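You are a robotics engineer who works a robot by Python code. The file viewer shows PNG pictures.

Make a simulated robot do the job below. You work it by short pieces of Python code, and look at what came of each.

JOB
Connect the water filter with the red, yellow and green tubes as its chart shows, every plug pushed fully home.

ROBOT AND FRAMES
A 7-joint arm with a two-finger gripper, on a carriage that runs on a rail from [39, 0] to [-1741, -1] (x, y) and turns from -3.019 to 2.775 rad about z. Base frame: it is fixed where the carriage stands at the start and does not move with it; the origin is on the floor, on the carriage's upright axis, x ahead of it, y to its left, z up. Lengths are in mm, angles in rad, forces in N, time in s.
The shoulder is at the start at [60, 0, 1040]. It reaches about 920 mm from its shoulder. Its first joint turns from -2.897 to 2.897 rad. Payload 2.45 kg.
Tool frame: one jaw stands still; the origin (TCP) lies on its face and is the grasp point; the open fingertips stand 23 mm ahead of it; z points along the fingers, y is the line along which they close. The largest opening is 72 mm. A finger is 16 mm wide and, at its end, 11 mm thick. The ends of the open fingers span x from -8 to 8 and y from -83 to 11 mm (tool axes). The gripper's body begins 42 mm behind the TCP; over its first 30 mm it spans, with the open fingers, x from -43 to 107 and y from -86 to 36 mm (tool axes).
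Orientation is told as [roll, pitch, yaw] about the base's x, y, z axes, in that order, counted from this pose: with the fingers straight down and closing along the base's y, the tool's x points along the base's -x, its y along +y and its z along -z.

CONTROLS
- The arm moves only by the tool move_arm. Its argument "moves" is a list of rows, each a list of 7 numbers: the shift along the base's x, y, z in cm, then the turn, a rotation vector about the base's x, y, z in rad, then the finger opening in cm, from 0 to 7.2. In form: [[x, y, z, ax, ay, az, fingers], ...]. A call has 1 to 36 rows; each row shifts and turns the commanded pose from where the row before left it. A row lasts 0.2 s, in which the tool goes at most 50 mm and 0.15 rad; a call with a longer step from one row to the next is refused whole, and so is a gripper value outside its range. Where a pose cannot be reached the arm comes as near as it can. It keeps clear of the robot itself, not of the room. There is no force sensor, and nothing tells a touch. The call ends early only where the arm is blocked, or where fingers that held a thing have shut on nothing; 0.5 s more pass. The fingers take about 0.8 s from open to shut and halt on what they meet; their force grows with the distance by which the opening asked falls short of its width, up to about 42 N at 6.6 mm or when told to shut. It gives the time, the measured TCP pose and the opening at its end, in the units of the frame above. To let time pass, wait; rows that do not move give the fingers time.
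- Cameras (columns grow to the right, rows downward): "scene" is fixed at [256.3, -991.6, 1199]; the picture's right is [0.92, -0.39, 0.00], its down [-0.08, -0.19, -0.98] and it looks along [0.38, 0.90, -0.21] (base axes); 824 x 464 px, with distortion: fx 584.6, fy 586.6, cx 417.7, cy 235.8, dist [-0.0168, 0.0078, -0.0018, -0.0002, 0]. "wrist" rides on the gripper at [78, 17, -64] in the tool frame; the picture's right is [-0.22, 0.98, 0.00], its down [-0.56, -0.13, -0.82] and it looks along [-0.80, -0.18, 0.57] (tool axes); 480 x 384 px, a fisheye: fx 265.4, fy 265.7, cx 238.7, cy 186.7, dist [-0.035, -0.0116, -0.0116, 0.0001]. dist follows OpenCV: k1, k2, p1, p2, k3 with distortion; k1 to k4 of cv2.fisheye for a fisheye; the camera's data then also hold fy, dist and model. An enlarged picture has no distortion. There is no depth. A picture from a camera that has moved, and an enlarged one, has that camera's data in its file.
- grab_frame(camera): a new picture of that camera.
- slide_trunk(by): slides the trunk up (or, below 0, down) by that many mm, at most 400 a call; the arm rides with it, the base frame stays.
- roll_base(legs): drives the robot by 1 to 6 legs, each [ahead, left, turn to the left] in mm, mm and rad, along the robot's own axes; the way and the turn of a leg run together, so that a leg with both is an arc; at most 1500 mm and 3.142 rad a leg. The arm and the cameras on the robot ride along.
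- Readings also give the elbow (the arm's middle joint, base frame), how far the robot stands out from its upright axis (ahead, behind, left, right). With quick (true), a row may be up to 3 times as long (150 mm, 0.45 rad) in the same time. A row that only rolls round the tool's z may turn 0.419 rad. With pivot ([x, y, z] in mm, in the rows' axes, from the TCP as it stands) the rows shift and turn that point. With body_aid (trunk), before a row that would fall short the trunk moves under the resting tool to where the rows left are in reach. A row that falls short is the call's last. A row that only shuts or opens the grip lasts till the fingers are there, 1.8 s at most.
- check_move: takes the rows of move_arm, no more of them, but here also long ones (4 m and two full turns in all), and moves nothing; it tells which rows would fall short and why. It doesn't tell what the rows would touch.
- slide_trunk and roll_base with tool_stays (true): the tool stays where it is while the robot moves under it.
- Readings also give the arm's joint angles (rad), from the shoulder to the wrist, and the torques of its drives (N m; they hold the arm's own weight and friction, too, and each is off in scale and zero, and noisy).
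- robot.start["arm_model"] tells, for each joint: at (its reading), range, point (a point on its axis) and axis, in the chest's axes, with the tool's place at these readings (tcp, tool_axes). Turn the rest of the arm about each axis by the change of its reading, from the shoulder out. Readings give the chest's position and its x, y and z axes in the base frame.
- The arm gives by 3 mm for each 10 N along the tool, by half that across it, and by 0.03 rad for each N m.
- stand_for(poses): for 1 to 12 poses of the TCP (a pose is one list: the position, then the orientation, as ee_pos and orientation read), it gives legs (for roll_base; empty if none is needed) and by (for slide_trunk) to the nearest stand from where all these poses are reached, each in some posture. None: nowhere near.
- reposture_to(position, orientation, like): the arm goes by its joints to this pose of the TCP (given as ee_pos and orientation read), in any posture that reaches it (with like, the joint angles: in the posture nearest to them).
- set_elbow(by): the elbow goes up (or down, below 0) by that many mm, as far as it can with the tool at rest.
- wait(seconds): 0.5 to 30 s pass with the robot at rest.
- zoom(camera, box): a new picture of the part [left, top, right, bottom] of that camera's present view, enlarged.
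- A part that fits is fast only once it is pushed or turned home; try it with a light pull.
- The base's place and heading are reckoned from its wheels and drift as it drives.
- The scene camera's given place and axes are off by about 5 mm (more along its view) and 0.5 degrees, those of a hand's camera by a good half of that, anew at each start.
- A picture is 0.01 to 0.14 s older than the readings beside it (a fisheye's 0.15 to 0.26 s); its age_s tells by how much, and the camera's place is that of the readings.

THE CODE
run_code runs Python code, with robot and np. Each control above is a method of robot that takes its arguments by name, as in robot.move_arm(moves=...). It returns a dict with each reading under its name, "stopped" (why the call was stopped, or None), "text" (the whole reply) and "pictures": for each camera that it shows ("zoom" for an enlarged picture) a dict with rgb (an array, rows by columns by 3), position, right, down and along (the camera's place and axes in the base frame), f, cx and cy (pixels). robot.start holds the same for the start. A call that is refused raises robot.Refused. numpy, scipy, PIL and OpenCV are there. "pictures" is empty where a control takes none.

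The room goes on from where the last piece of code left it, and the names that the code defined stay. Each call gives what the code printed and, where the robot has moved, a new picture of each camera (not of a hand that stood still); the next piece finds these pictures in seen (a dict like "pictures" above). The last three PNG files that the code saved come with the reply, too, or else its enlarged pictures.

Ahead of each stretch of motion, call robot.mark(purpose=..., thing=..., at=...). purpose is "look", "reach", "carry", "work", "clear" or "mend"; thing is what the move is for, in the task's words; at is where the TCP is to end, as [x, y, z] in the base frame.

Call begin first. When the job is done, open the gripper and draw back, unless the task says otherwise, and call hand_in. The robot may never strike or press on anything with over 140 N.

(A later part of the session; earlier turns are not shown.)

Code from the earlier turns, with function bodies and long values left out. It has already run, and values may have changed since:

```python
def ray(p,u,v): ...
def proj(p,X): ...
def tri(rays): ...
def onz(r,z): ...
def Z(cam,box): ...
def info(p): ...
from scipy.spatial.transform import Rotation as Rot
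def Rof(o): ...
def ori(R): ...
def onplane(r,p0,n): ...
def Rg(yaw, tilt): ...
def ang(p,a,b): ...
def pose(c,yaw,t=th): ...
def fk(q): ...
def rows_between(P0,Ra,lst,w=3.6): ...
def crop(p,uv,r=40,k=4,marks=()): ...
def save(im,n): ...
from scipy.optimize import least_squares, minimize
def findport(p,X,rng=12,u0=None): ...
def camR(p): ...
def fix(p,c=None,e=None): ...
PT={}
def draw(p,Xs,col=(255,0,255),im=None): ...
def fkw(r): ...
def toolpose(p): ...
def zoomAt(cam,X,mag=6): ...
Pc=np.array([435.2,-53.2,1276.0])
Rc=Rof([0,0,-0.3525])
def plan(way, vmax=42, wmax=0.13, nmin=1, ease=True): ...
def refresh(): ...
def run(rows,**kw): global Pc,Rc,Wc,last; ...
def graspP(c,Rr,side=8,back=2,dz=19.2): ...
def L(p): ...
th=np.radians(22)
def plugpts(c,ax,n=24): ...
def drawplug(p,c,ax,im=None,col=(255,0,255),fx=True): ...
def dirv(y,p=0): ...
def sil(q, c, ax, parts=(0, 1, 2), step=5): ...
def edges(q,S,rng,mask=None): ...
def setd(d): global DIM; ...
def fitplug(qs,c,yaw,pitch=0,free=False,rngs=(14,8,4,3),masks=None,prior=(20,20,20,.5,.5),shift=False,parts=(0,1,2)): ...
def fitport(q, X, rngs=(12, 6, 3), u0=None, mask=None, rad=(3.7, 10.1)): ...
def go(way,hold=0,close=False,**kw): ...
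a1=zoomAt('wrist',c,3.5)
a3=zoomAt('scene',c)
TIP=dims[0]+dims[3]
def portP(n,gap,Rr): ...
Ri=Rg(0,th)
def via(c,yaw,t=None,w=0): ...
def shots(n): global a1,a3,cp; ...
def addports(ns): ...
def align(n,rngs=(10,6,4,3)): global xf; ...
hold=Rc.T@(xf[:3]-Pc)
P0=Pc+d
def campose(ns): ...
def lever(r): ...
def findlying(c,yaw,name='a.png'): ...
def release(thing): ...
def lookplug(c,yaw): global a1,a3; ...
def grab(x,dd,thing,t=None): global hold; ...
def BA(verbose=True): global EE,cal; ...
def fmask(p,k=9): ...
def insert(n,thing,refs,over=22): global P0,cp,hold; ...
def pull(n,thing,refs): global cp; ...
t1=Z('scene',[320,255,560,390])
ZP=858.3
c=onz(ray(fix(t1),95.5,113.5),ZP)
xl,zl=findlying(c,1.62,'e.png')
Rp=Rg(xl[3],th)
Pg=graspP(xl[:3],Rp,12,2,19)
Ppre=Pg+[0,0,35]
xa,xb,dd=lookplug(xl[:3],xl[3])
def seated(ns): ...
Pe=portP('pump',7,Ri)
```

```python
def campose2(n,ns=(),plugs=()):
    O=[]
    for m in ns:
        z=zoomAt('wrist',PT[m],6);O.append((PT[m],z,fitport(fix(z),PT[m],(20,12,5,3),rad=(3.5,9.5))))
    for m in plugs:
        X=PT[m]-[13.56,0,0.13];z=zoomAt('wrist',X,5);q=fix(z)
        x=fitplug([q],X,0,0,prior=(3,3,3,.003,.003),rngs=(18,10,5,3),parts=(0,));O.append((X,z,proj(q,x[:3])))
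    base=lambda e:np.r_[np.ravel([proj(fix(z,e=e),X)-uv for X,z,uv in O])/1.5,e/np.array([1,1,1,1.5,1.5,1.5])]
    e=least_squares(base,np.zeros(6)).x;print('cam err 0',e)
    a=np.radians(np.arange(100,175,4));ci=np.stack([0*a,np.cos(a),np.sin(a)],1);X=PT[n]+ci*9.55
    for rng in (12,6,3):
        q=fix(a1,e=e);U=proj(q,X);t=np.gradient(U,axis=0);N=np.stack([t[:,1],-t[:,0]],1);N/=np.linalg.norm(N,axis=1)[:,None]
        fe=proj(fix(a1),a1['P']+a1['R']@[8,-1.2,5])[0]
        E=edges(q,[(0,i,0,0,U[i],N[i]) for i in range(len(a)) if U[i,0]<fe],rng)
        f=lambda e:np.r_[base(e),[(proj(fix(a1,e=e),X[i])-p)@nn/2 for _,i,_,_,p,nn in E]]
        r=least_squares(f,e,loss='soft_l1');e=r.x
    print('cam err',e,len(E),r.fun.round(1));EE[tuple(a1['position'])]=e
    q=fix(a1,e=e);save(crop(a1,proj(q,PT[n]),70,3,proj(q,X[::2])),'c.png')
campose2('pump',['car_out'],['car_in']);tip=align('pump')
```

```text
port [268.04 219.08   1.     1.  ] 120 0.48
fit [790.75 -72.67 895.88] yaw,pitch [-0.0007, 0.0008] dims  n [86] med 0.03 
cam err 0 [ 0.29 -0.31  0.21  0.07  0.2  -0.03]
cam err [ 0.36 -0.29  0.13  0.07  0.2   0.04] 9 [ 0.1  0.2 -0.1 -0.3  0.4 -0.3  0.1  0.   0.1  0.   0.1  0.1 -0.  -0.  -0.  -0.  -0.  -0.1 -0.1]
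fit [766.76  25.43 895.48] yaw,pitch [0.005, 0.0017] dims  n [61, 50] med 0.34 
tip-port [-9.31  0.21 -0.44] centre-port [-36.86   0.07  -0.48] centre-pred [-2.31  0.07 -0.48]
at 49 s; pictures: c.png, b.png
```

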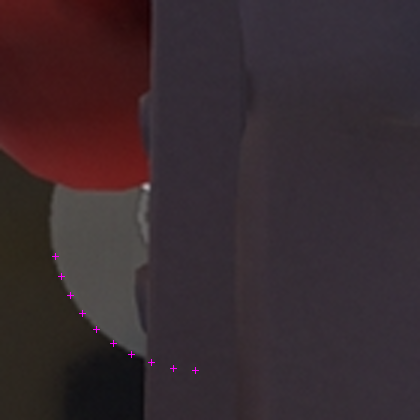

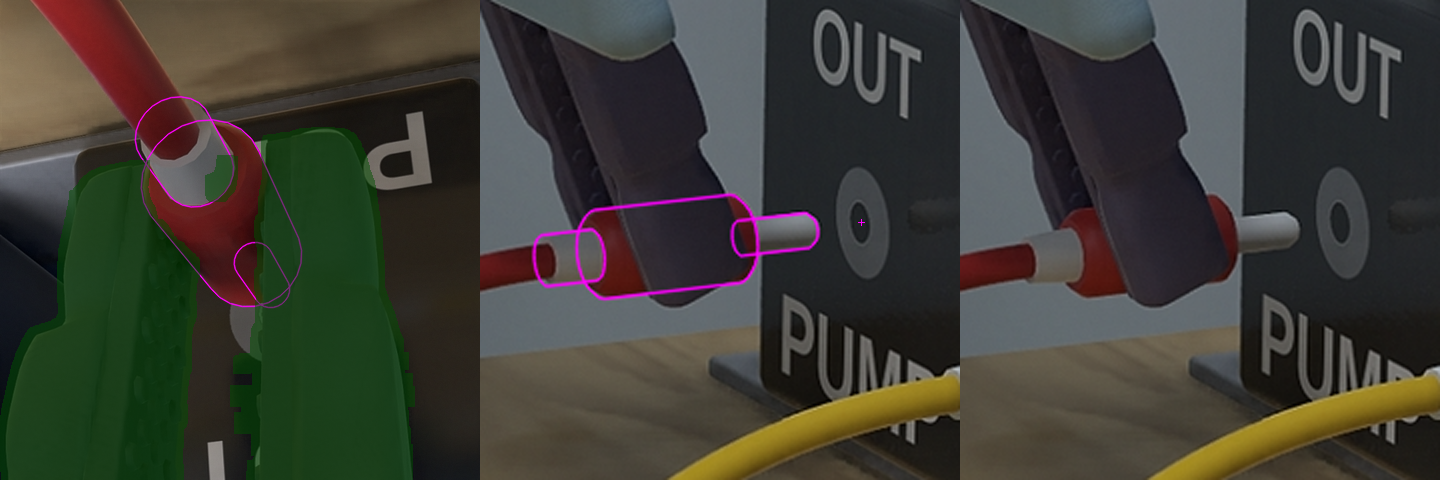

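```python
def depth(n,guess):
    shots(n);q=fix(a3);x=fitplug([q],PT[n]+[guess-TIP,0,0],0,0,prior=(5,.05,.5,.005,.01),rngs=(9,5,3),masks=[fmask(a3,5)],parts=(0,2))
    d=x[0]-PT[n][0]+TIP;print('depth',round(d,2));uv=proj(q,x[:3]+[10,0,0])
    save(np.hstack([a1['rgb'],crop({'rgb':drawplug(q,x[:3],dirv(*x[3:5]),fx=False)},uv,120,2),crop(a3,uv,120,2)]),'a.png');return d
def insert(n,thing,over=22):
    global hold,P0
    hold=Rc.T@(xf[:3]-Pc);tt=Rc.T@(xf[:3]+dirv(*xf[3:5])*TIP-Pc)
    Rn=Rot.from_rotvec([0,0.7*xf[4],-0.7*xf[3]]).as_matrix()@Rc
    P0=PT[n]-Rn@tt
    robot.mark(purpose='work',thing=thing,at=L(P0+[14,0,0]))
    go([(P0-[4.5,0,0],Rn,0),(P0+[6,0,0],Rn,0)],vmax=5.5,hold=1,ease=False)
    if depth(n,3)<2.5: raise RuntimeError('not entered')
    go([(P0+[over,0,0],Rc,0)],vmax=5,hold=1)
    if depth(n,13.5)<13.6: raise RuntimeError('not home')
    robot.mark(purpose='work',thing='light pull: '+thing,at=L(P0+[12,0,0]))
    go([(P0+[11.5,0,0],Rc,0)],vmax=5.5,hold=1,ease=False)
    depth(n,13.5)
insert('pump','red tube plug in PUMP OUT')
xl,zl=findlying(PT['g_far'],1.64,'e.png')
```

```text
rows 4 t 50.2 stopped None cmd [775.3   32.07 914.06] err [-2.9  -0.07 -2.16] rot err mrad [2.8  3.77 0.58] w 12.7
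  q [-0.412, 0.904, 0.044, 1.365, -0.283, 0.576, 0.045] tau [0.45, -25.63, -0.03, -9.21, -0.3, -1.21, 0.04] elbow [432.2, 1.6, 1260.2] chest [35.8, 1.4, 1039.4]
fit [780.53  25.36 896.19] yaw,pitch [-0.0004, -0.0004] dims  n [36] med 0.13 
depth 4.47
rows 5 t 51.2 stopped None cmd [791.3   32.07 914.06] err [-8.3  -0.07 -0.66] rot err mrad [ 2.93 17.76 -7.44] w 12.7
  q [-0.412, 0.935, 0.045, 1.295, -0.291, 0.637, 0.023] tau [0.44, -28.17, 0.08, -14.25, -0.55, -5.12, 0.0] elbow [440.8, 3.0, 1251.7] chest [34.5, -0.6, 1040.0]
fit [789.79  25.36 896.29] yaw,pitch [0.0003, -0.0013] dims  n [33] med 0.1 
depth 13.73
rows 3 t 52.0 stopped None cmd [780.8   32.07 914.06] err [ 1.8  -0.27 -1.06] rot err mrad [ 0.93  0.77 -2.16] w 12.7
  q [-0.41, 0.922, 0.045, 1.326, -0.286, 0.595, 0.035] tau [0.72, -26.88, 0.31, -7.14, -0.19, 0.01, 0.08] elbow [442.0, 0.5, 1253.0] chest [36.2, -0.1, 1039.8]
fit [789.93  25.36 895.85] yaw,pitch [0.0007, 0.005] dims  n [35] med 0.09 
depth 13.86
fit [461.36  42.32 858.3 ] yaw,pitch [1.6447, -0.0002] dims  n [59] med 0.07
at 52 s; pictures: scene, wrist, a.png, e.png
```

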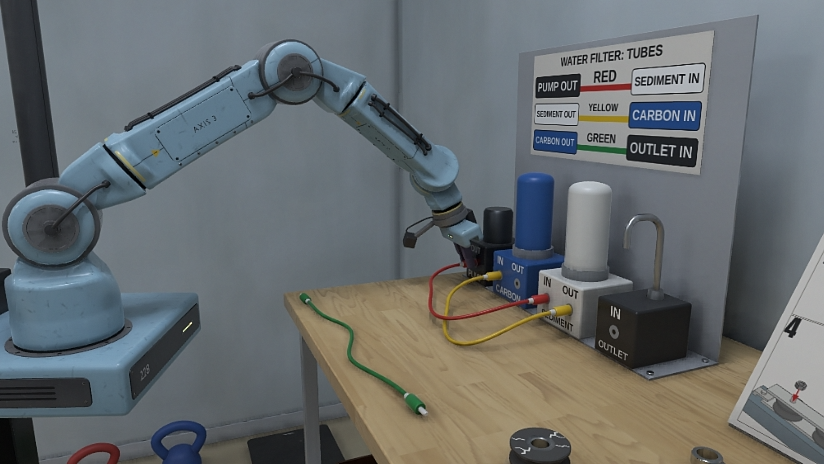

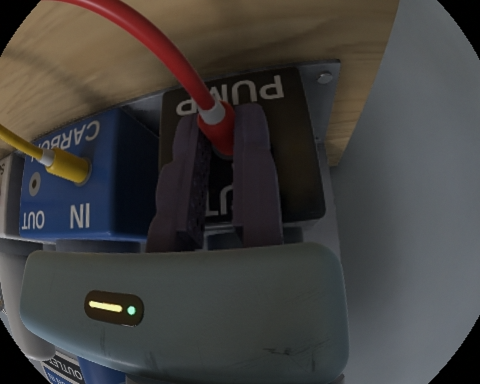

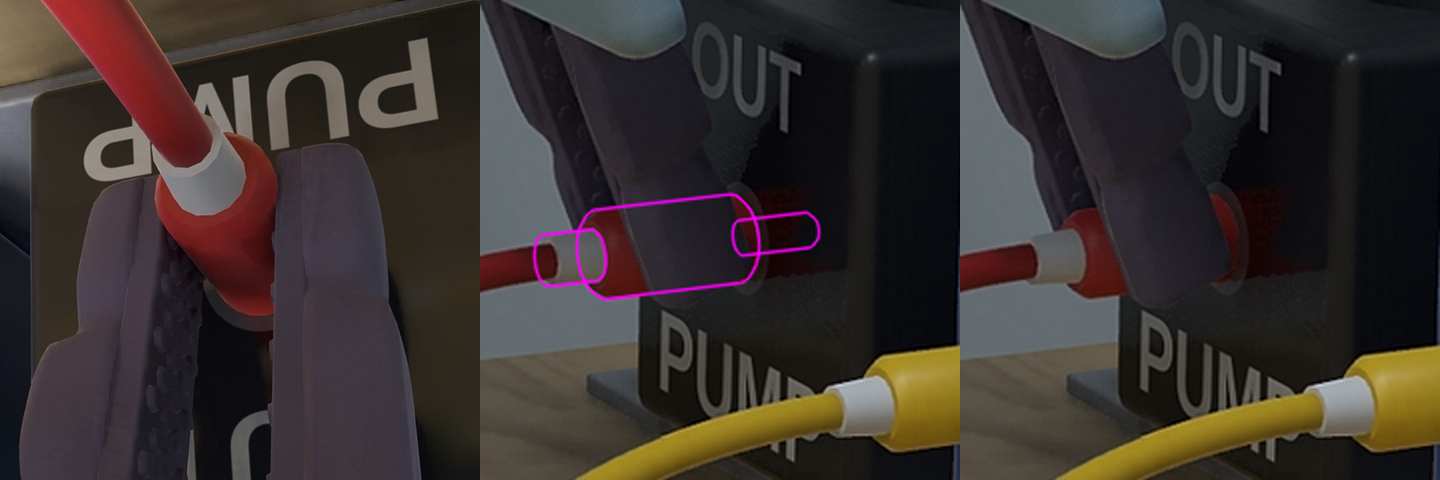

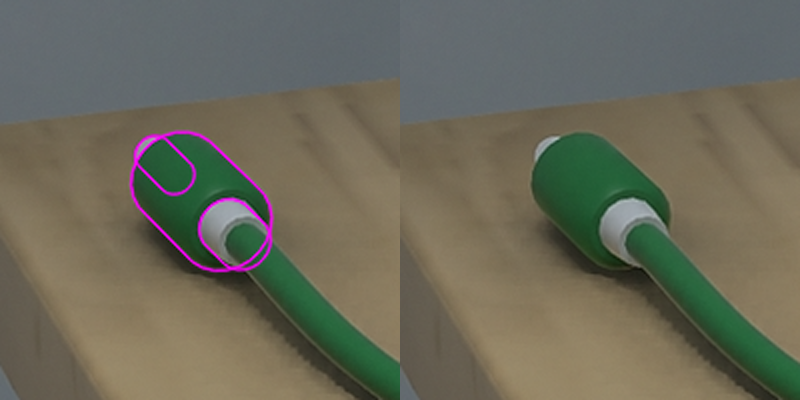

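```python
release('red tube plug in PUMP OUT')
Rp=Rg(xl[3],th);Pg=graspP(xl[:3],Rp,12,2,19);Ppre=Pg+[0,0,35]
robot.mark(purpose='reach',thing='green tube, left plug',at=L(Pg))
go([((720,36,962),Rg(0.22,th),34),(Ppre+[42,0,35],Rg(xl[3]-0.2,th),34),(Ppre,Rp,34)],hold=2)
xa,xb,dd=lookplug(xl[:3],xl[3])
seated(['pump','car_in','sed_in'])
```

```text
rows 5 t 53.7 stopped None cmd [771.84  36.1  940.04] err [-0.04 -0.4  -0.84] rot err mrad [ 3.7  -2.23  1.96] w 30.7
  q [-0.417, 0.862, 0.044, 1.365, -0.288, 0.62, 0.031] tau [0.02, -24.43, 0.52, -7.82, -0.23, -0.24, -0.02] elbow [425.6, 2.4, 1274.7] chest [35.7, -0.2, 1039.8]
rows 15 t 56.7 stopped None cmd [450.07  32.34 910.92] err [-0.37 -1.54 -0.62] rot err mrad [-1.24  3.63  1.75] w 33.6
  q [0.403, 0.717, 0.915, 2.332, -0.565, 0.44, -1.302] tau [-0.14, -15.13, 4.24, -4.4, 0.03, -0.04, 0.07] elbow [320.4, -193.4, 1329.7] chest [37.5, -0.7, 1040.6]
fit [460.97  44.39 857.4 ] yaw,pitch [1.6526, 0.0042] dims  n [177] med 0.22 
fit [460.87  43.73 857.91] yaw,pitch [1.6517, -0.0021] dims  n [175, 59] med 0.47 
Pm-Pc [-0.53 -0.84 -0.27]
fit [790.1   25.36 895.88] yaw,pitch [0.0003, 0.0027] dims  n [43] med 0.01 
pump [-13.52  -0.    -0.09]
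fit [790.13 -71.55 895.81] yaw,pitch [0.0007, 0.0074] dims  n [46] med 0.02 
car_in [-13.55  -0.    -0.13]
fit [ 790.19 -221.44  895.81] yaw,pitch [0.0008, 0.0064] dims  n [52] med 0.04 
sed_in [-13.6    0.    -0.12]
at 57 s; pictures: scene, wrist, a.png, f.png
```

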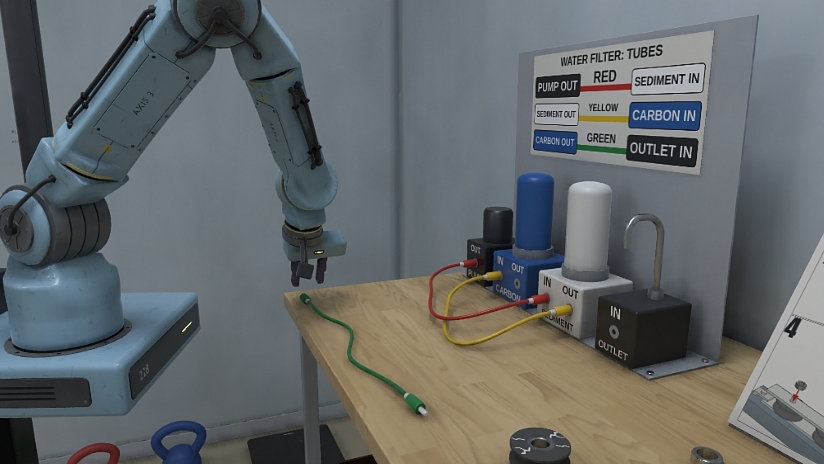

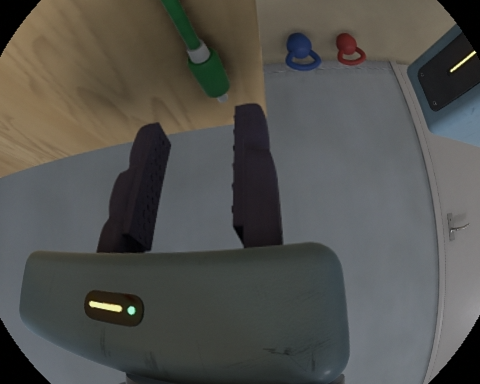

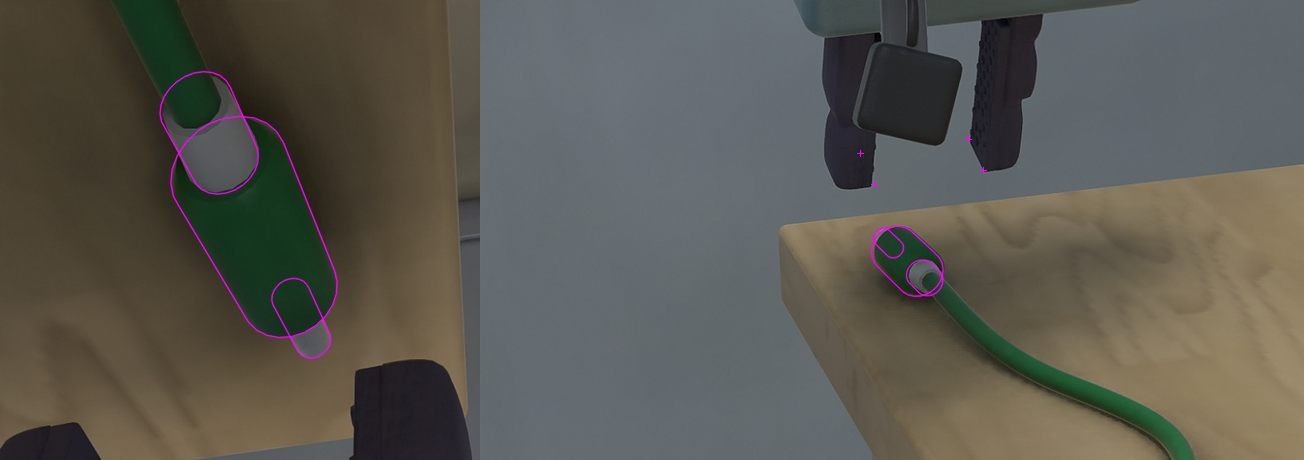

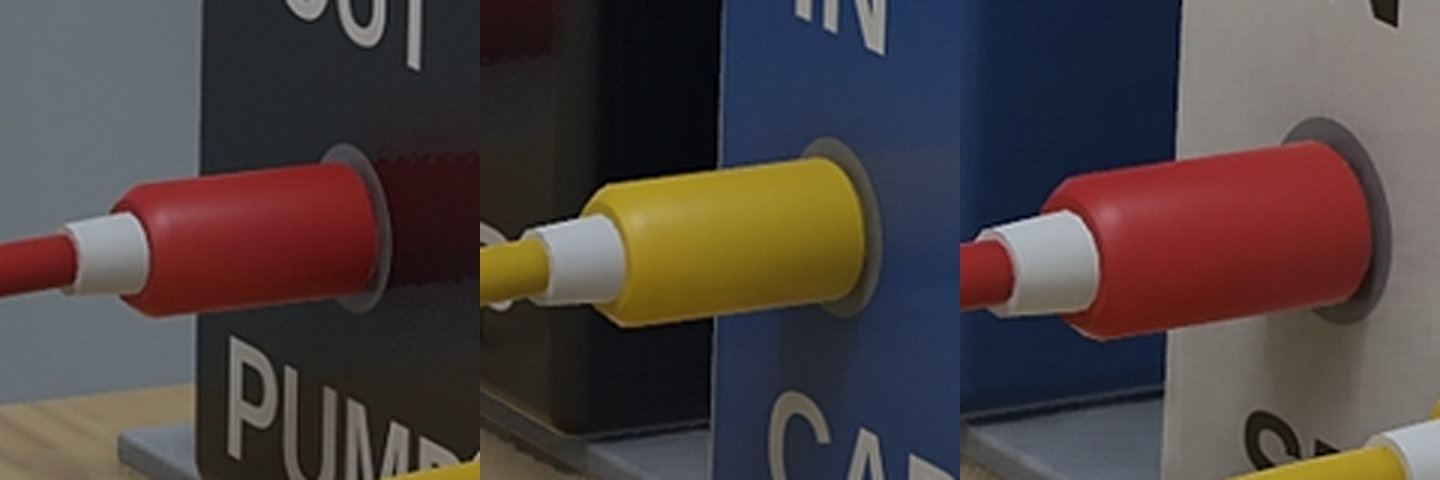

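```python
grab((xa+xb[:len(xa)])/2,dd,'green tube, left plug')
Pe=portP('car_out',6,Ri)
robot.mark(purpose='carry',thing='green tube plug to CARBON OUT',at=L(Pe))
go([via((472,42,888),1.56),via((560,5,958),1.05),via((660,-70,968),0.5),via((733,-123,938),0.08),via((757,-131,905),0),(Pe,Ri,0)],hold=2)
shots('car_out');campose2('car_out',[],['car_in','sed_in']);tip=align('car_out')
```

```text
rows 5 t 58.6 stopped None cmd [454.22  35.16 875.54] err [ 0.08 -1.46 -1.44] rot err mrad [-2.89 -1.17 -0.49] w 13.1
  q [0.305, 0.777, 0.794, 2.327, -0.606, 0.337, -1.251] tau [-0.67, -15.98, 4.03, -3.49, -0.05, -0.17, -0.02] elbow [349.1, -183.9, 1307.5] chest [37.6, -0.8, 1040.6]
rows 16 t 62.0 stopped None cmd [ 761.07 -124.6   913.55] err [-0.57 -1.   -1.05] rot err mrad [ 3.71  1.97 -0.51] w 13.1
  q [-0.072, 0.899, 0.185, 1.395, -0.298, 0.56, -0.208] tau [-0.24, -25.26, 2.11, -6.98, -0.18, -0.29, -0.06] elbow [424.1, -105.5, 1263.2] chest [37.6, -0.9, 1040.6]
fit [790.32 -72.79 895.83] yaw,pitch [0.0094, 0.0046] dims  n [95] med 0.16 
fit [ 790.86 -223.71  895.71] yaw,pitch [-0.0016, 0.0031] dims  n [90] med 0.05 
cam err 0 [ 1.28 -0.33  0.08  0.13  0.49  0.2 ]
cam err [ 1.38 -0.36  0.12  0.14  0.2   0.16] 11 [-0.1  0.1 -0.1 -0.   1.4 -0.4  0.1  0.1  0.1  0.1 -0.  -0.  -0.  -0.  -0.1 -0.1 -0.  -0.  -0.  -0.2 -0. ]
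fit [ 767.69 -131.53  896.49] yaw,pitch [0.0152, 0.0085] dims  n [95, 56] med 0.41 
tip-port [-8.5   0.29  0.79] centre-port [-36.04  -0.13   0.56] centre-pred [-2.49 -0.13  0.56]
at 62 s; pictures: scene, wrist, a.png, c.png, b.png
```

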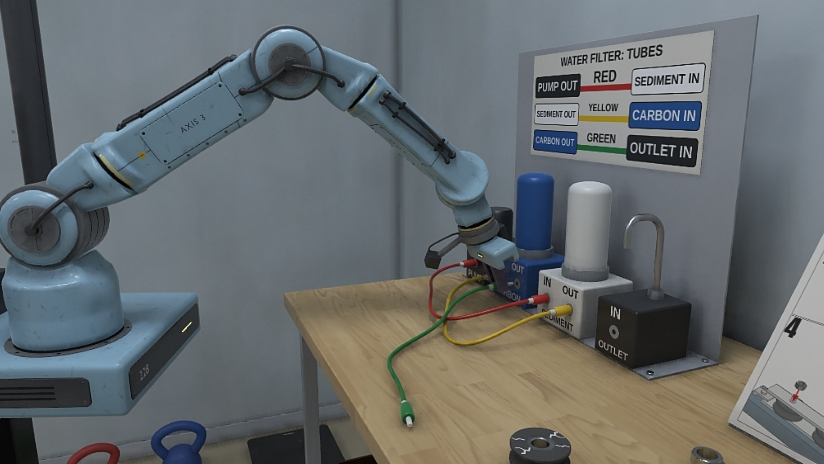

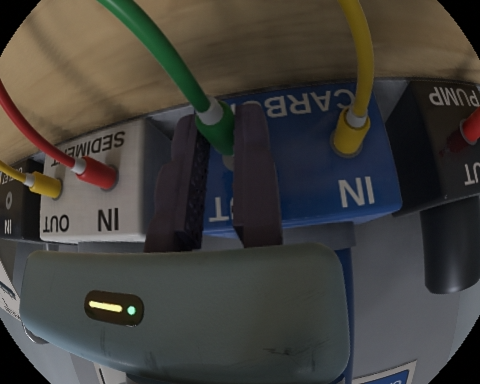

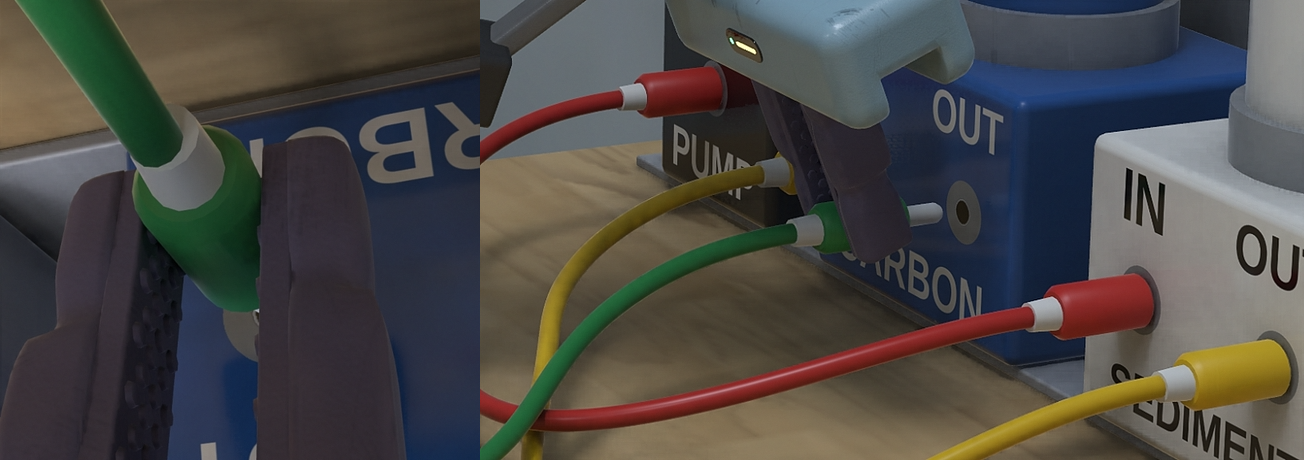

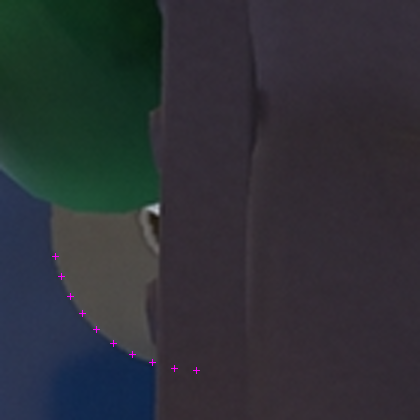

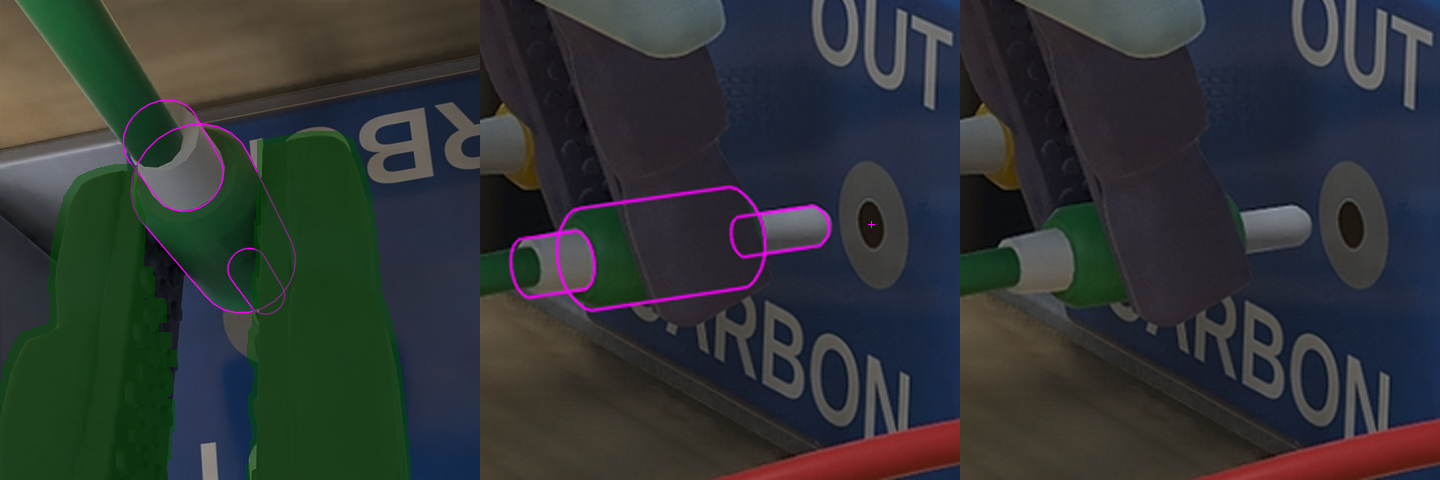

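```python
insert('car_out','green tube plug in CARBON OUT')
t1=Z('scene',[340,290,600,440]);t1['cam']='scene';save(t1['rgb'],'d.png')
```

```text
rows 4 t 63.1 stopped None cmd [ 775.74 -124.52  912.96] err [ 0.16 -0.08 -1.56] rot err mrad [ 3.72 -2.   -0.87] w 13.1
  q [-0.086, 0.932, 0.18, 1.321, -0.305, 0.609, -0.215] tau [0.57, -25.09, 1.42, -8.66, -0.22, -1.14, 0.01] elbow [429.2, -104.9, 1252.1] chest [37.4, -0.7, 1040.6]
fit [ 781.42 -131.4   895.78] yaw,pitch [-0.0, 0.0034] dims  n [38] med 0.16 
depth 5.23
rows 5 t 64.1 stopped None cmd [ 791.74 -124.52  912.96] err [-6.94 -0.28 -1.56] rot err mrad [ 2.99 13.01 -3.26] w 13.1
  q [-0.098, 0.962, 0.175, 1.253, -0.319, 0.672, -0.232] tau [-2.22, -28.41, 2.25, -13.56, -0.21, -4.51, 0.07] elbow [436.9, -103.7, 1240.3] chest [35.1, 0.0, 1040.2]
fit [ 790.21 -131.39  896.18] yaw,pitch [-0.0009, -0.0013] dims  n [39] med 0.22 
depth 14.02
rows 3 t 64.8 stopped None cmd [ 781.24 -124.52  912.96] err [ 3.16 -0.38 -2.06] rot err mrad [ 1.84 -4.97  2.4 ] w 13.1
  q [-0.093, 0.948, 0.176, 1.285, -0.311, 0.628, -0.222] tau [0.89, -25.69, 1.17, -6.15, -0.12, 0.73, 0.1] elbow [432.7, -103.5, 1244.2] chest [37.0, 0.2, 1039.2]
fit [ 790.28 -131.4   895.81] yaw,pitch [-0.0005, 0.0049] dims  n [37] med 0.22 
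depth 14.09
at 65 s; pictures: scene, wrist, a.png, d.png
```

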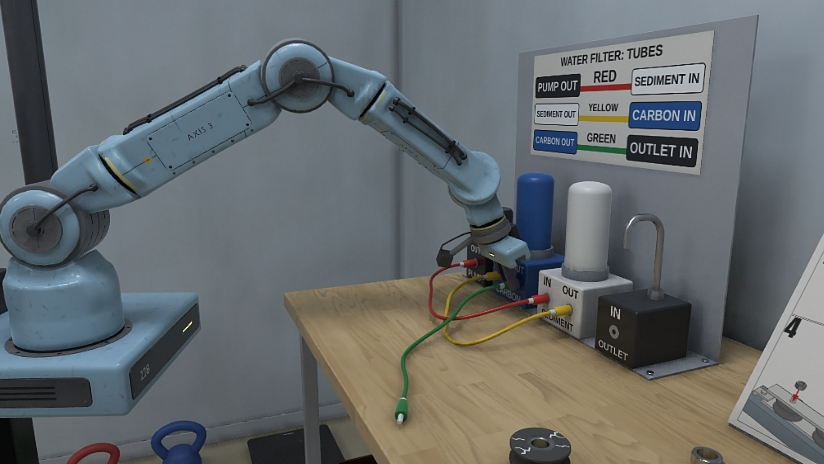

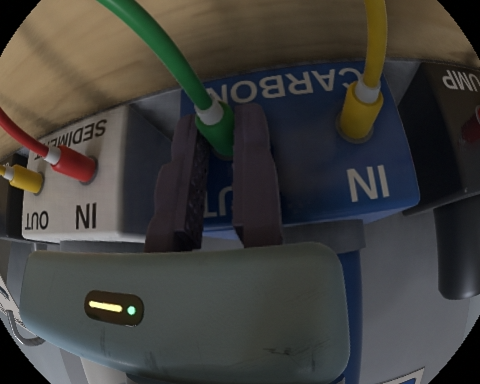

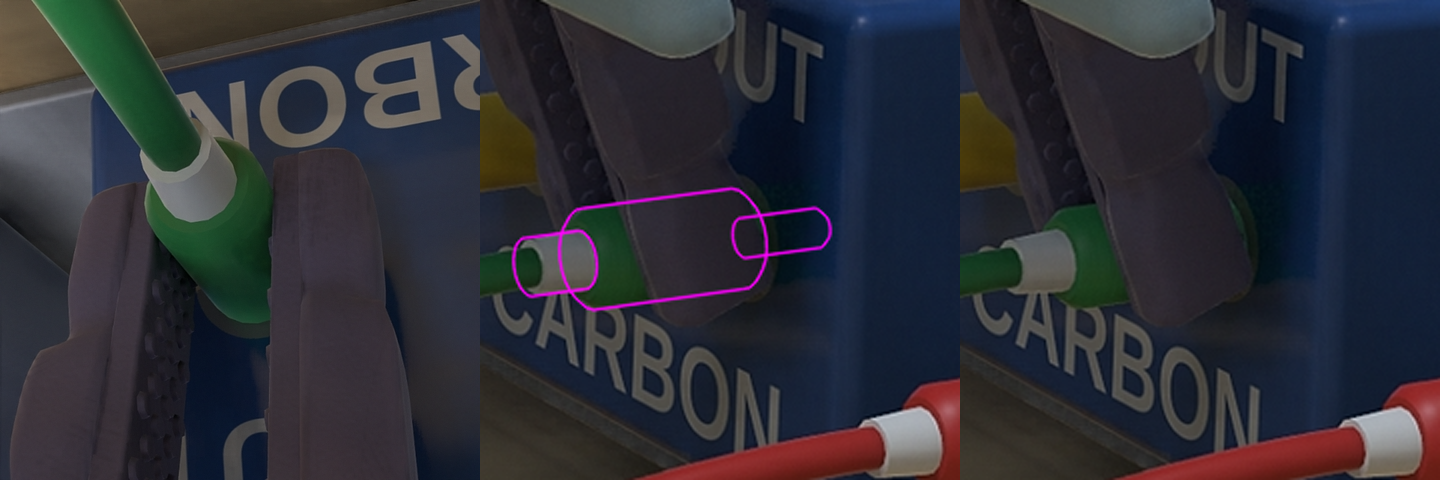

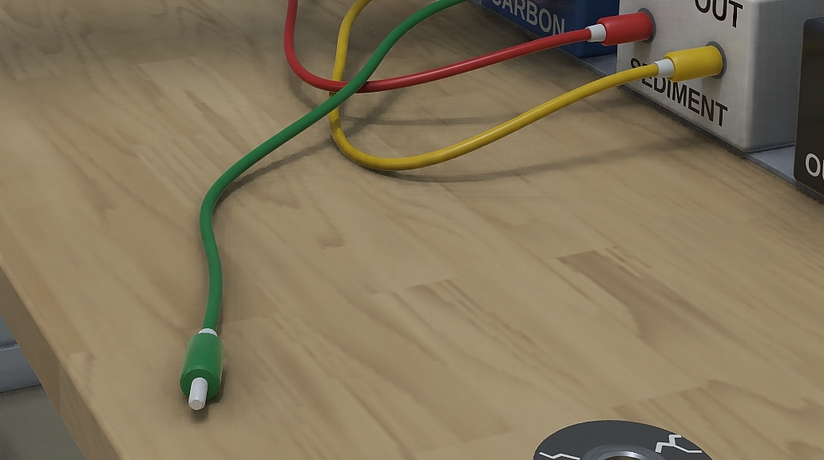

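```python
c=onz(ray(fix(t1),203,368),ZP);a=onz(ray(fix(t1),197,404),ZP);b=onz(ray(fix(t1),209,335),ZP);yw=np.arctan2(*(a-b)[1::-1]);print(c,yw)
xl,zl=findlying(c,yw,'e.png')
assert np.linalg.norm(xl[:3]-c)<8
release('green tube plug in CARBON OUT')
th=np.radians(25);Ri=Rg(0,th)
Rp=Rg(xl[3],th);Pg=graspP(xl[:3],Rp,12,3,19.4);Ppre=Pg+[0,0,35]
robot.mark(purpose='reach',thing='green tube, right plug',at=L(Pg))
go([((735,-148,965),Rg(-0.2,th),34),(Ppre+[30,38,35],Rg(xl[3]+0.22,th),34),(Ppre,Rp,34)],hold=2)
xa,xb,dd=lookplug(xl[:3],xl[3])
```

```text
[ 478.06 -407.04  858.3 ] -2.0271074280458308
fit [ 478.43 -405.8   858.3 ] yaw,pitch [-2.0225, 0.0009] dims  n [110] med 0.25 
rows 5 t 66.5 stopped None cmd [ 772.4  -120.41  938.98] err [-0.5  -0.19 -1.88] rot err mrad [3.77 2.01 4.13] w 30.1
  q [-0.075, 0.892, 0.206, 1.325, -0.346, 0.66, -0.208] tau [0.27, -25.37, 2.09, -7.76, -0.15, -0.27, -0.02] elbow [421.9, -105.0, 1267.7] chest [37.4, 0.6, 1040.2]
rows 18 t 70.4 stopped None cmd [ 494.12 -400.96  910.88] err [-0.12 -0.54 -0.68] rot err mrad [ 1.03 -5.53  5.56] w 34.4
  q [-0.19, 0.888, -0.716, 1.73, 0.031, 0.672, 1.04] tau [-0.61, -21.47, -3.71, -5.08, -0.31, -0.12, 0.0] elbow [419.5, -97.5, 1275.2] chest [37.2, 0.5, 1040.2]
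fit [ 478.35 -405.88  857.25] yaw,pitch [-2.0226, 0.0009] dims  n [176] med 0.29 
fit [ 478.9  -405.14  857.83] yaw,pitch [-2.0227, 0.0056] dims  n [169, 108] med 0.24 
Pm-Pc [ 0.02 -0.52 -0.11]
at 70 s; pictures: scene, wrist, e.png, a.png
```

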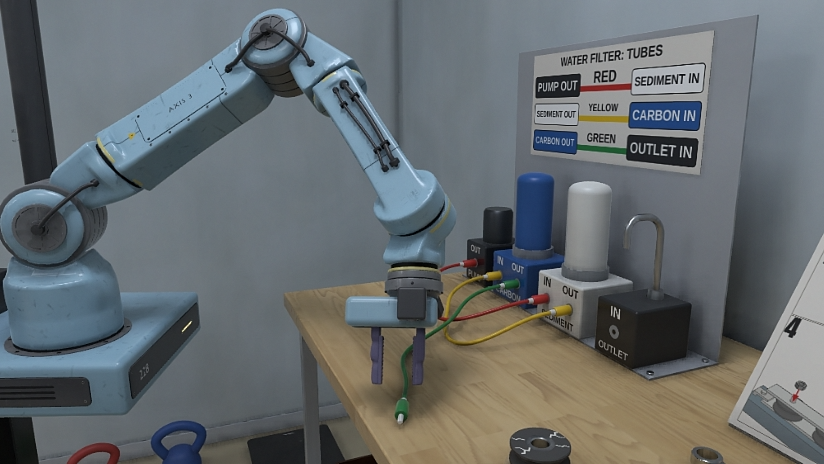

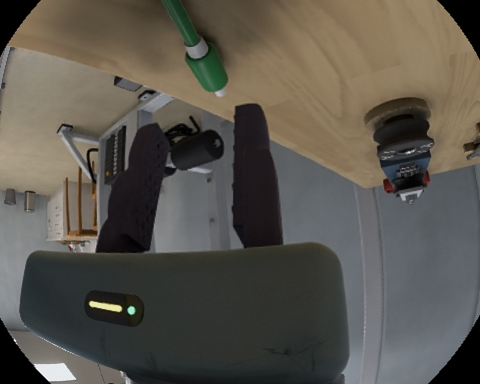

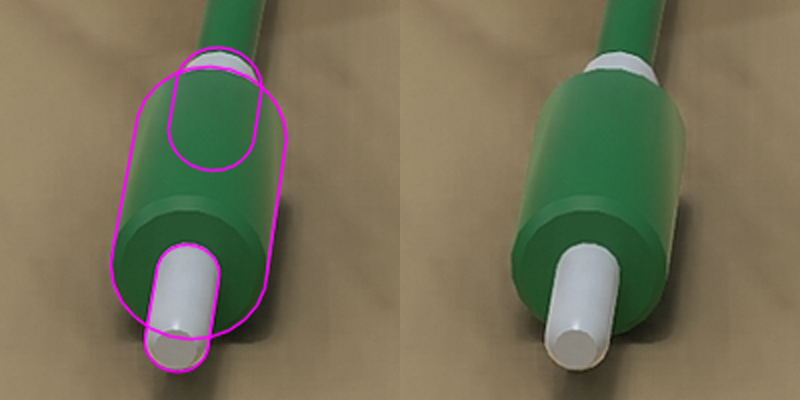

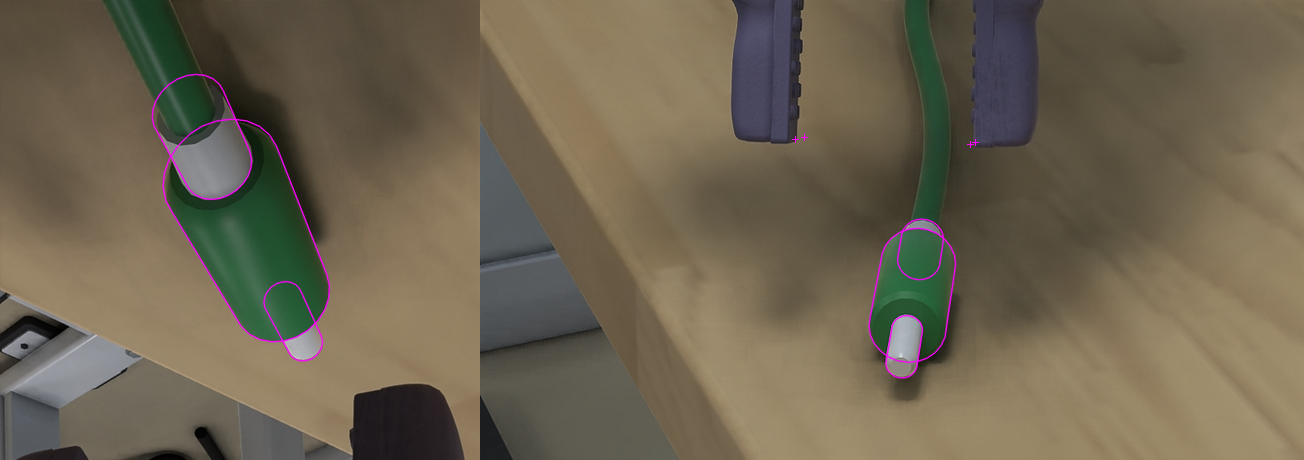

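```python
c=xb[:3]-dd;Rp=Rg(xb[3],th);Pg=graspP(c,Rp,8.0,3,19.3)
robot.mark(purpose='reach',thing='green tube, right plug',at=L(Pg))
r=go([(graspP(c,Rp,11,3,19.3)+[0,0,9],Rp,31),(Pg,Rp,28)],vmax=12,close=True)
hold=Rc.T@(c-Pc);hold[1]=-6.8
assert 12<r['width']<15
Pe=portP('outlet',6,Ri)
robot.mark(purpose='carry',thing='green tube plug to OUTLET IN',at=L(Pe))
go([via((488,-405,882),-1.92),via((570,-420,925),-1.3),via((670,-410,928),-0.6),via((742,-387,906),-0.1),(Pe,Ri,0)],hold=2)
shots('outlet');campose2('outlet',[],['sed_out']);tip=align('outlet')
print(robot.check_move(moves=[[3.3,0,0,0,0,0,0]])['text'])
```

```text
rows 4 t 72.1 stopped None cmd [ 490.95 -398.08  875.42] err [-0.35 -0.72 -0.72] rot err mrad [ 2.4  -7.23 -1.82] w 12.8
  q [-0.18, 0.942, -0.688, 1.751, 0.082, 0.592, 1.072] tau [-0.42, -21.34, -3.58, -5.21, -0.31, -0.08, 0.0] elbow [433.2, -102.7, 1256.0] chest [37.2, 0.5, 1040.2]
rows 18 t 75.8 stopped None cmd [ 759.22 -375.48  913.46] err [ 0.48 -1.92 -0.86] rot err mrad [-1.81 -0.67 -2.85] w 12.8
  q [0.33, 1.136, 0.358, 0.915, -0.358, 0.864, -0.731] tau [-0.2, -28.15, 2.63, -7.56, 0.02, -0.51, -0.01] elbow [400.6, -252.8, 1178.3] chest [37.1, 0.5, 1040.3]
fit [ 789.3  -282.14  895.74] yaw,pitch [0.0027, 0.0036] dims  n [76] med 0.13 
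cam err 0 [ 0.24  0.35 -0.1  -0.09  0.08  0.1 ]
cam err [ 1.76 -0.2   1.63  0.07  0.15  0.22] 10 [-0.2  0.3  1.8 -0.2  1.6  0.   0.1  0.1  0.  -0.1 -0.1 -0.1 -0.1 -0.1  0.  -0.1  0.   0. ]
fit [ 771.58 -382.32  895.78] yaw,pitch [0.0038, 0.0078] dims  n [81, 70] med 0.34 
tip-port [-4.8   0.06  0.03] centre-port [-32.35  -0.04  -0.19] centre-pred [ 1.2  -0.04 -0.19]
every row is in reach
at 76 s; pictures: scene, wrist, a.png, c.png, b.png
```

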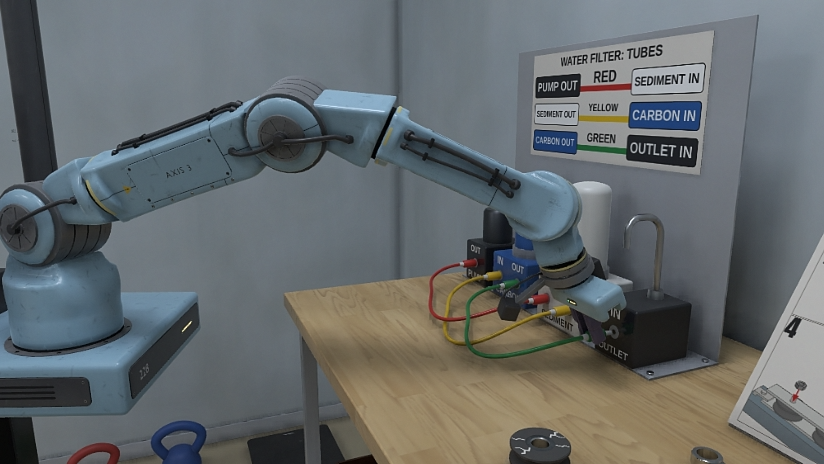

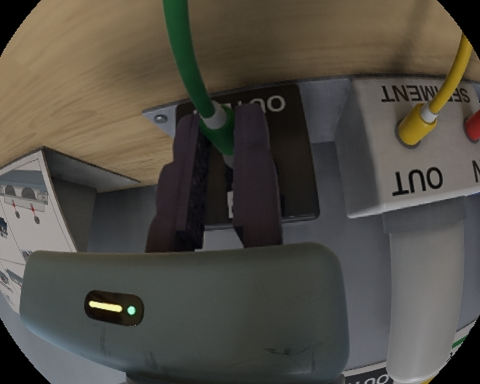

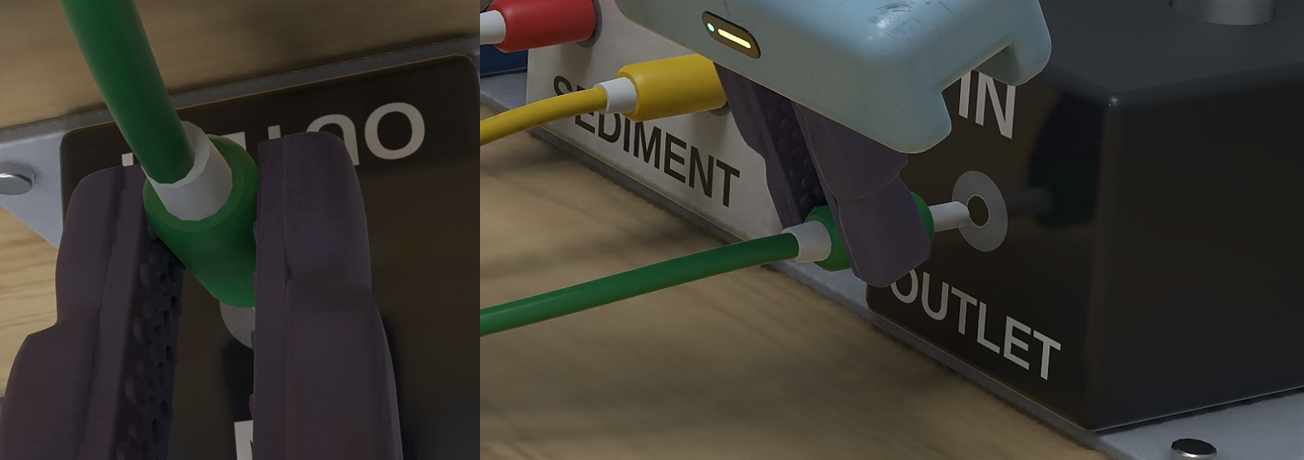

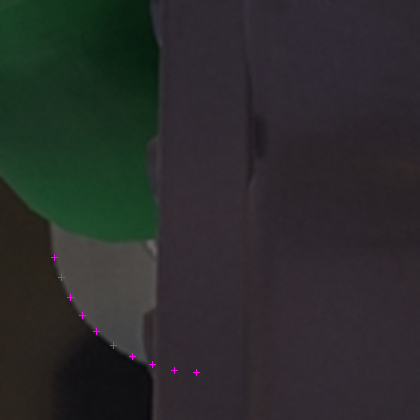

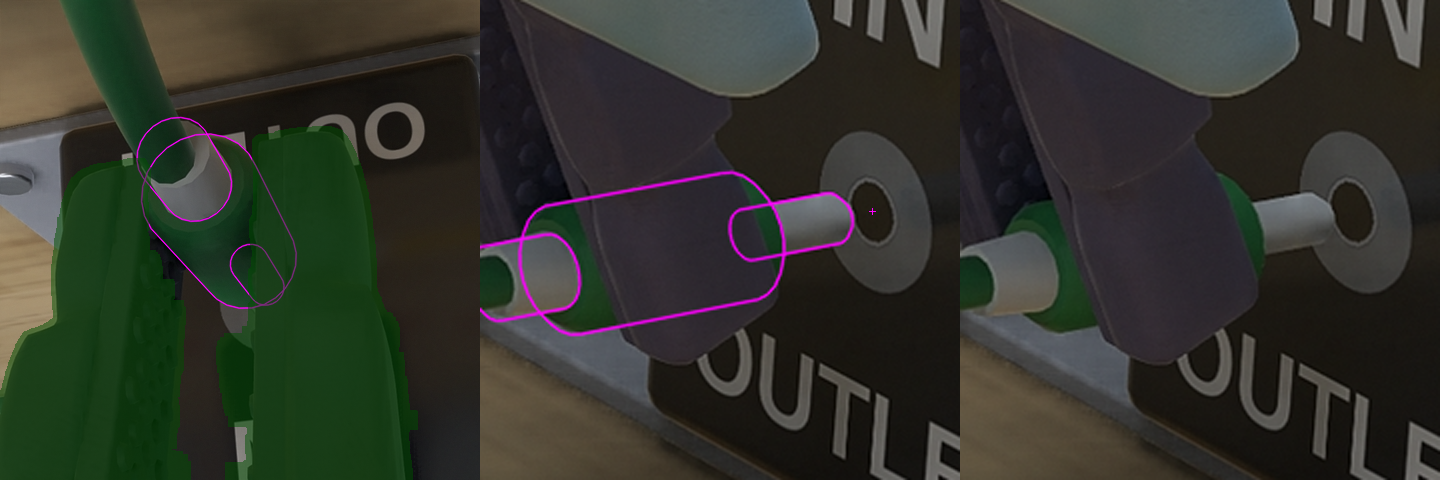

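```python
insert('outlet','green tube plug in OUTLET IN')
```

```text
rows 3 t 76.6 stopped None cmd [ 770.13 -375.43  913.65] err [-0.93 -0.57 -1.85] rot err mrad [ 3.68  6.85 -1.67] w 12.8
  q [0.304, 1.171, 0.347, 0.826, -0.375, 0.937, -0.747] tau [-2.05, -29.28, 2.85, -9.25, 0.04, -1.06, -0.05] elbow [407.3, -245.4, 1167.4] chest [37.1, 0.4, 1040.2]
fit [ 780.57 -382.28  896.22] yaw,pitch [-0.0012, -0.0052] dims  n [52] med 0.3 
depth 4.19
rows 5 t 77.6 stopped None cmd [ 786.13 -375.43  913.65] err [-5.83 -0.57 -1.05] rot err mrad [ 9.2  14.82 -0.21] w 12.8
  q [0.276, 1.223, 0.335, 0.703, -0.393, 1.03, -0.778] tau [-5.64, -31.58, 4.06, -12.46, 0.52, -4.48, 0.0] elbow [417.4, -241.8, 1143.1] chest [34.1, 0.3, 1040.5]
fit [ 790.32 -382.28  896.3 ] yaw,pitch [-0.0011, -0.0069] dims  n [49] med 0.36 
depth 13.95
rows 3 t 78.3 stopped None cmd [ 775.63 -375.43  913.65] err [ 3.57 -1.67 -1.95] rot err mrad [ 0.91 -2.14  2.1 ] w 12.8
  q [0.29, 1.197, 0.344, 0.768, -0.379, 0.963, -0.759] tau [0.99, -27.71, 2.03, -7.25, -0.14, 0.38, 0.0] elbow [414.3, -242.1, 1156.5] chest [38.0, -0.7, 1042.3]
fit [ 790.32 -382.28  895.97] yaw,pitch [-0.0001, 0.003] dims  n [49] med 0.23 
depth 13.95
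at 78 s; pictures: scene, wrist, a.png
```

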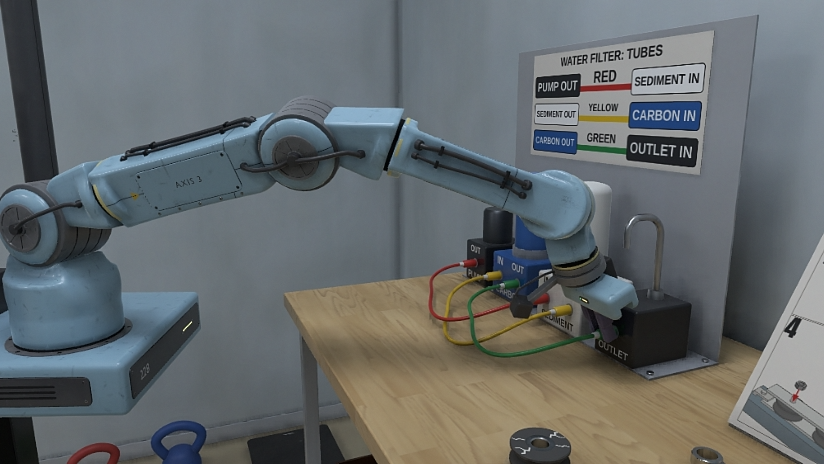

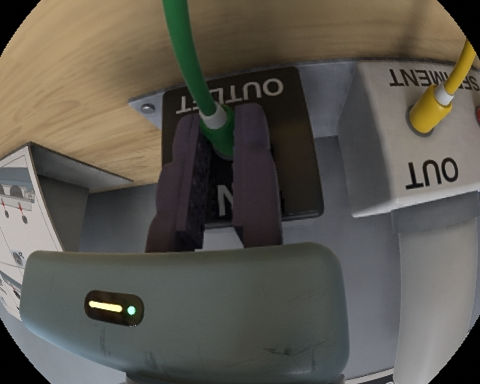

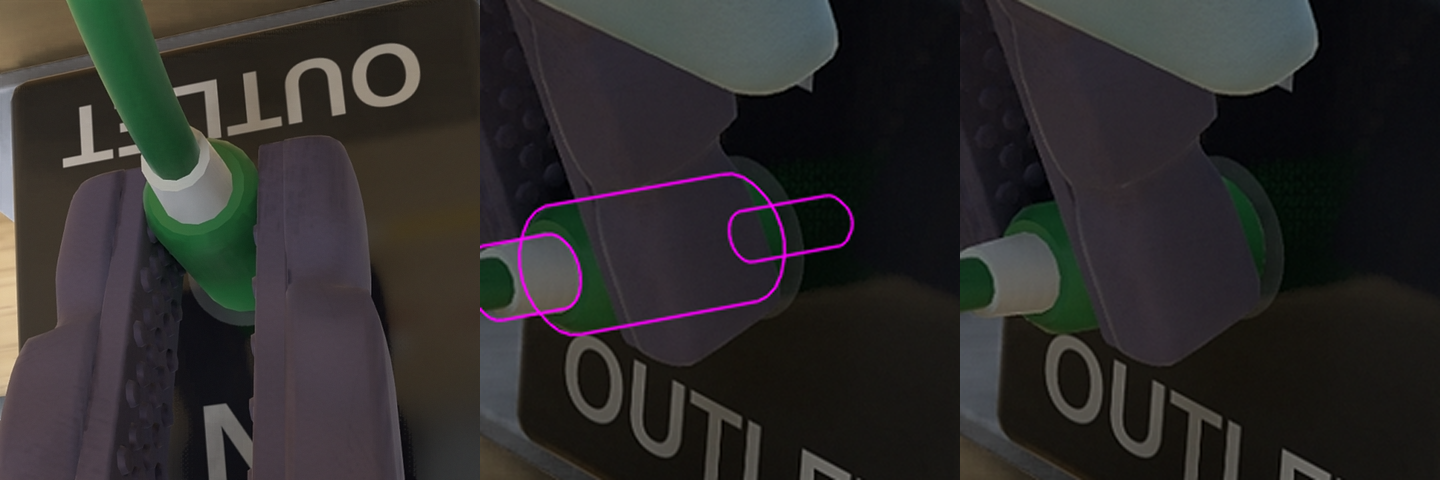

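```python
release('green tube plug in OUTLET IN')
robot.mark(purpose='clear',thing='water filter',at=[590,-290,1060])
go([((730,-362,980),Rc,50),((590,-290,1060),Rc,72)],hold=1)
seated(['pump','car_in','car_out','sed_in','sed_out','outlet'])
save(Z('scene',[410,220,700,385])['rgb'],'d.png')
```

```text
rows 5 t 80.0 stopped None cmd [ 765.44 -371.4   939.09] err [ 0.76 -0.8  -0.09] rot err mrad [ 2.73 -2.14  0.93] w 30.8
  q [0.309, 1.119, 0.347, 0.864, -0.368, 0.944, -0.745] tau [-0.66, -27.49, 2.33, -8.2, -0.14, -0.31, -0.05] elbow [402.5, -242.9, 1182.8] chest [37.6, 0.3, 1041.6]
rows 8 t 81.9 stopped None cmd [ 590. -290. 1060.] err [ 1.3 -2.2  0.6] rot err mrad [0.01 0.86 3.68] w 70.3
  q [0.572, 0.508, 0.501, 1.735, -0.216, 0.665, -0.663] tau [-0.81, -17.82, 2.44, -7.84, -0.19, -0.32, -0.05] elbow [240.1, -189.0, 1376.7] chest [36.9, -0.2, 1040.5]
fit [790.11  25.36 895.84] yaw,pitch [0.0004, 0.004] dims  n [43] med 0.03 
pump [-13.51  -0.    -0.12]
fit [790.14 -71.55 895.81] yaw,pitch [0.0007, 0.0069] dims  n [46] med 0.02 
car_in [-13.55  -0.    -0.12]
fit [ 790.2 -131.4  895.7] yaw,pitch [0.0005, 0.0052] dims  n [49] med 0.06 
car_out [-13.53  -0.    -0.23]
fit [ 790.18 -221.44  895.81] yaw,pitch [0.0008, 0.0051] dims  n [52] med 0.04 
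sed_in [-13.61   0.    -0.12]
fit [ 790.27 -281.3   895.78] yaw,pitch [0.0008, 0.0094] dims  n [56] med 0.02 
sed_out [-13.58  -0.    -0.19]
fit [ 790.64 -382.28  895.84] yaw,pitch [0.0018, 0.0066] dims  n [62] med 0.2 
outlet [-13.28  -0.    -0.13]
at 82 s; pictures: scene, wrist, f.png, d.png
```

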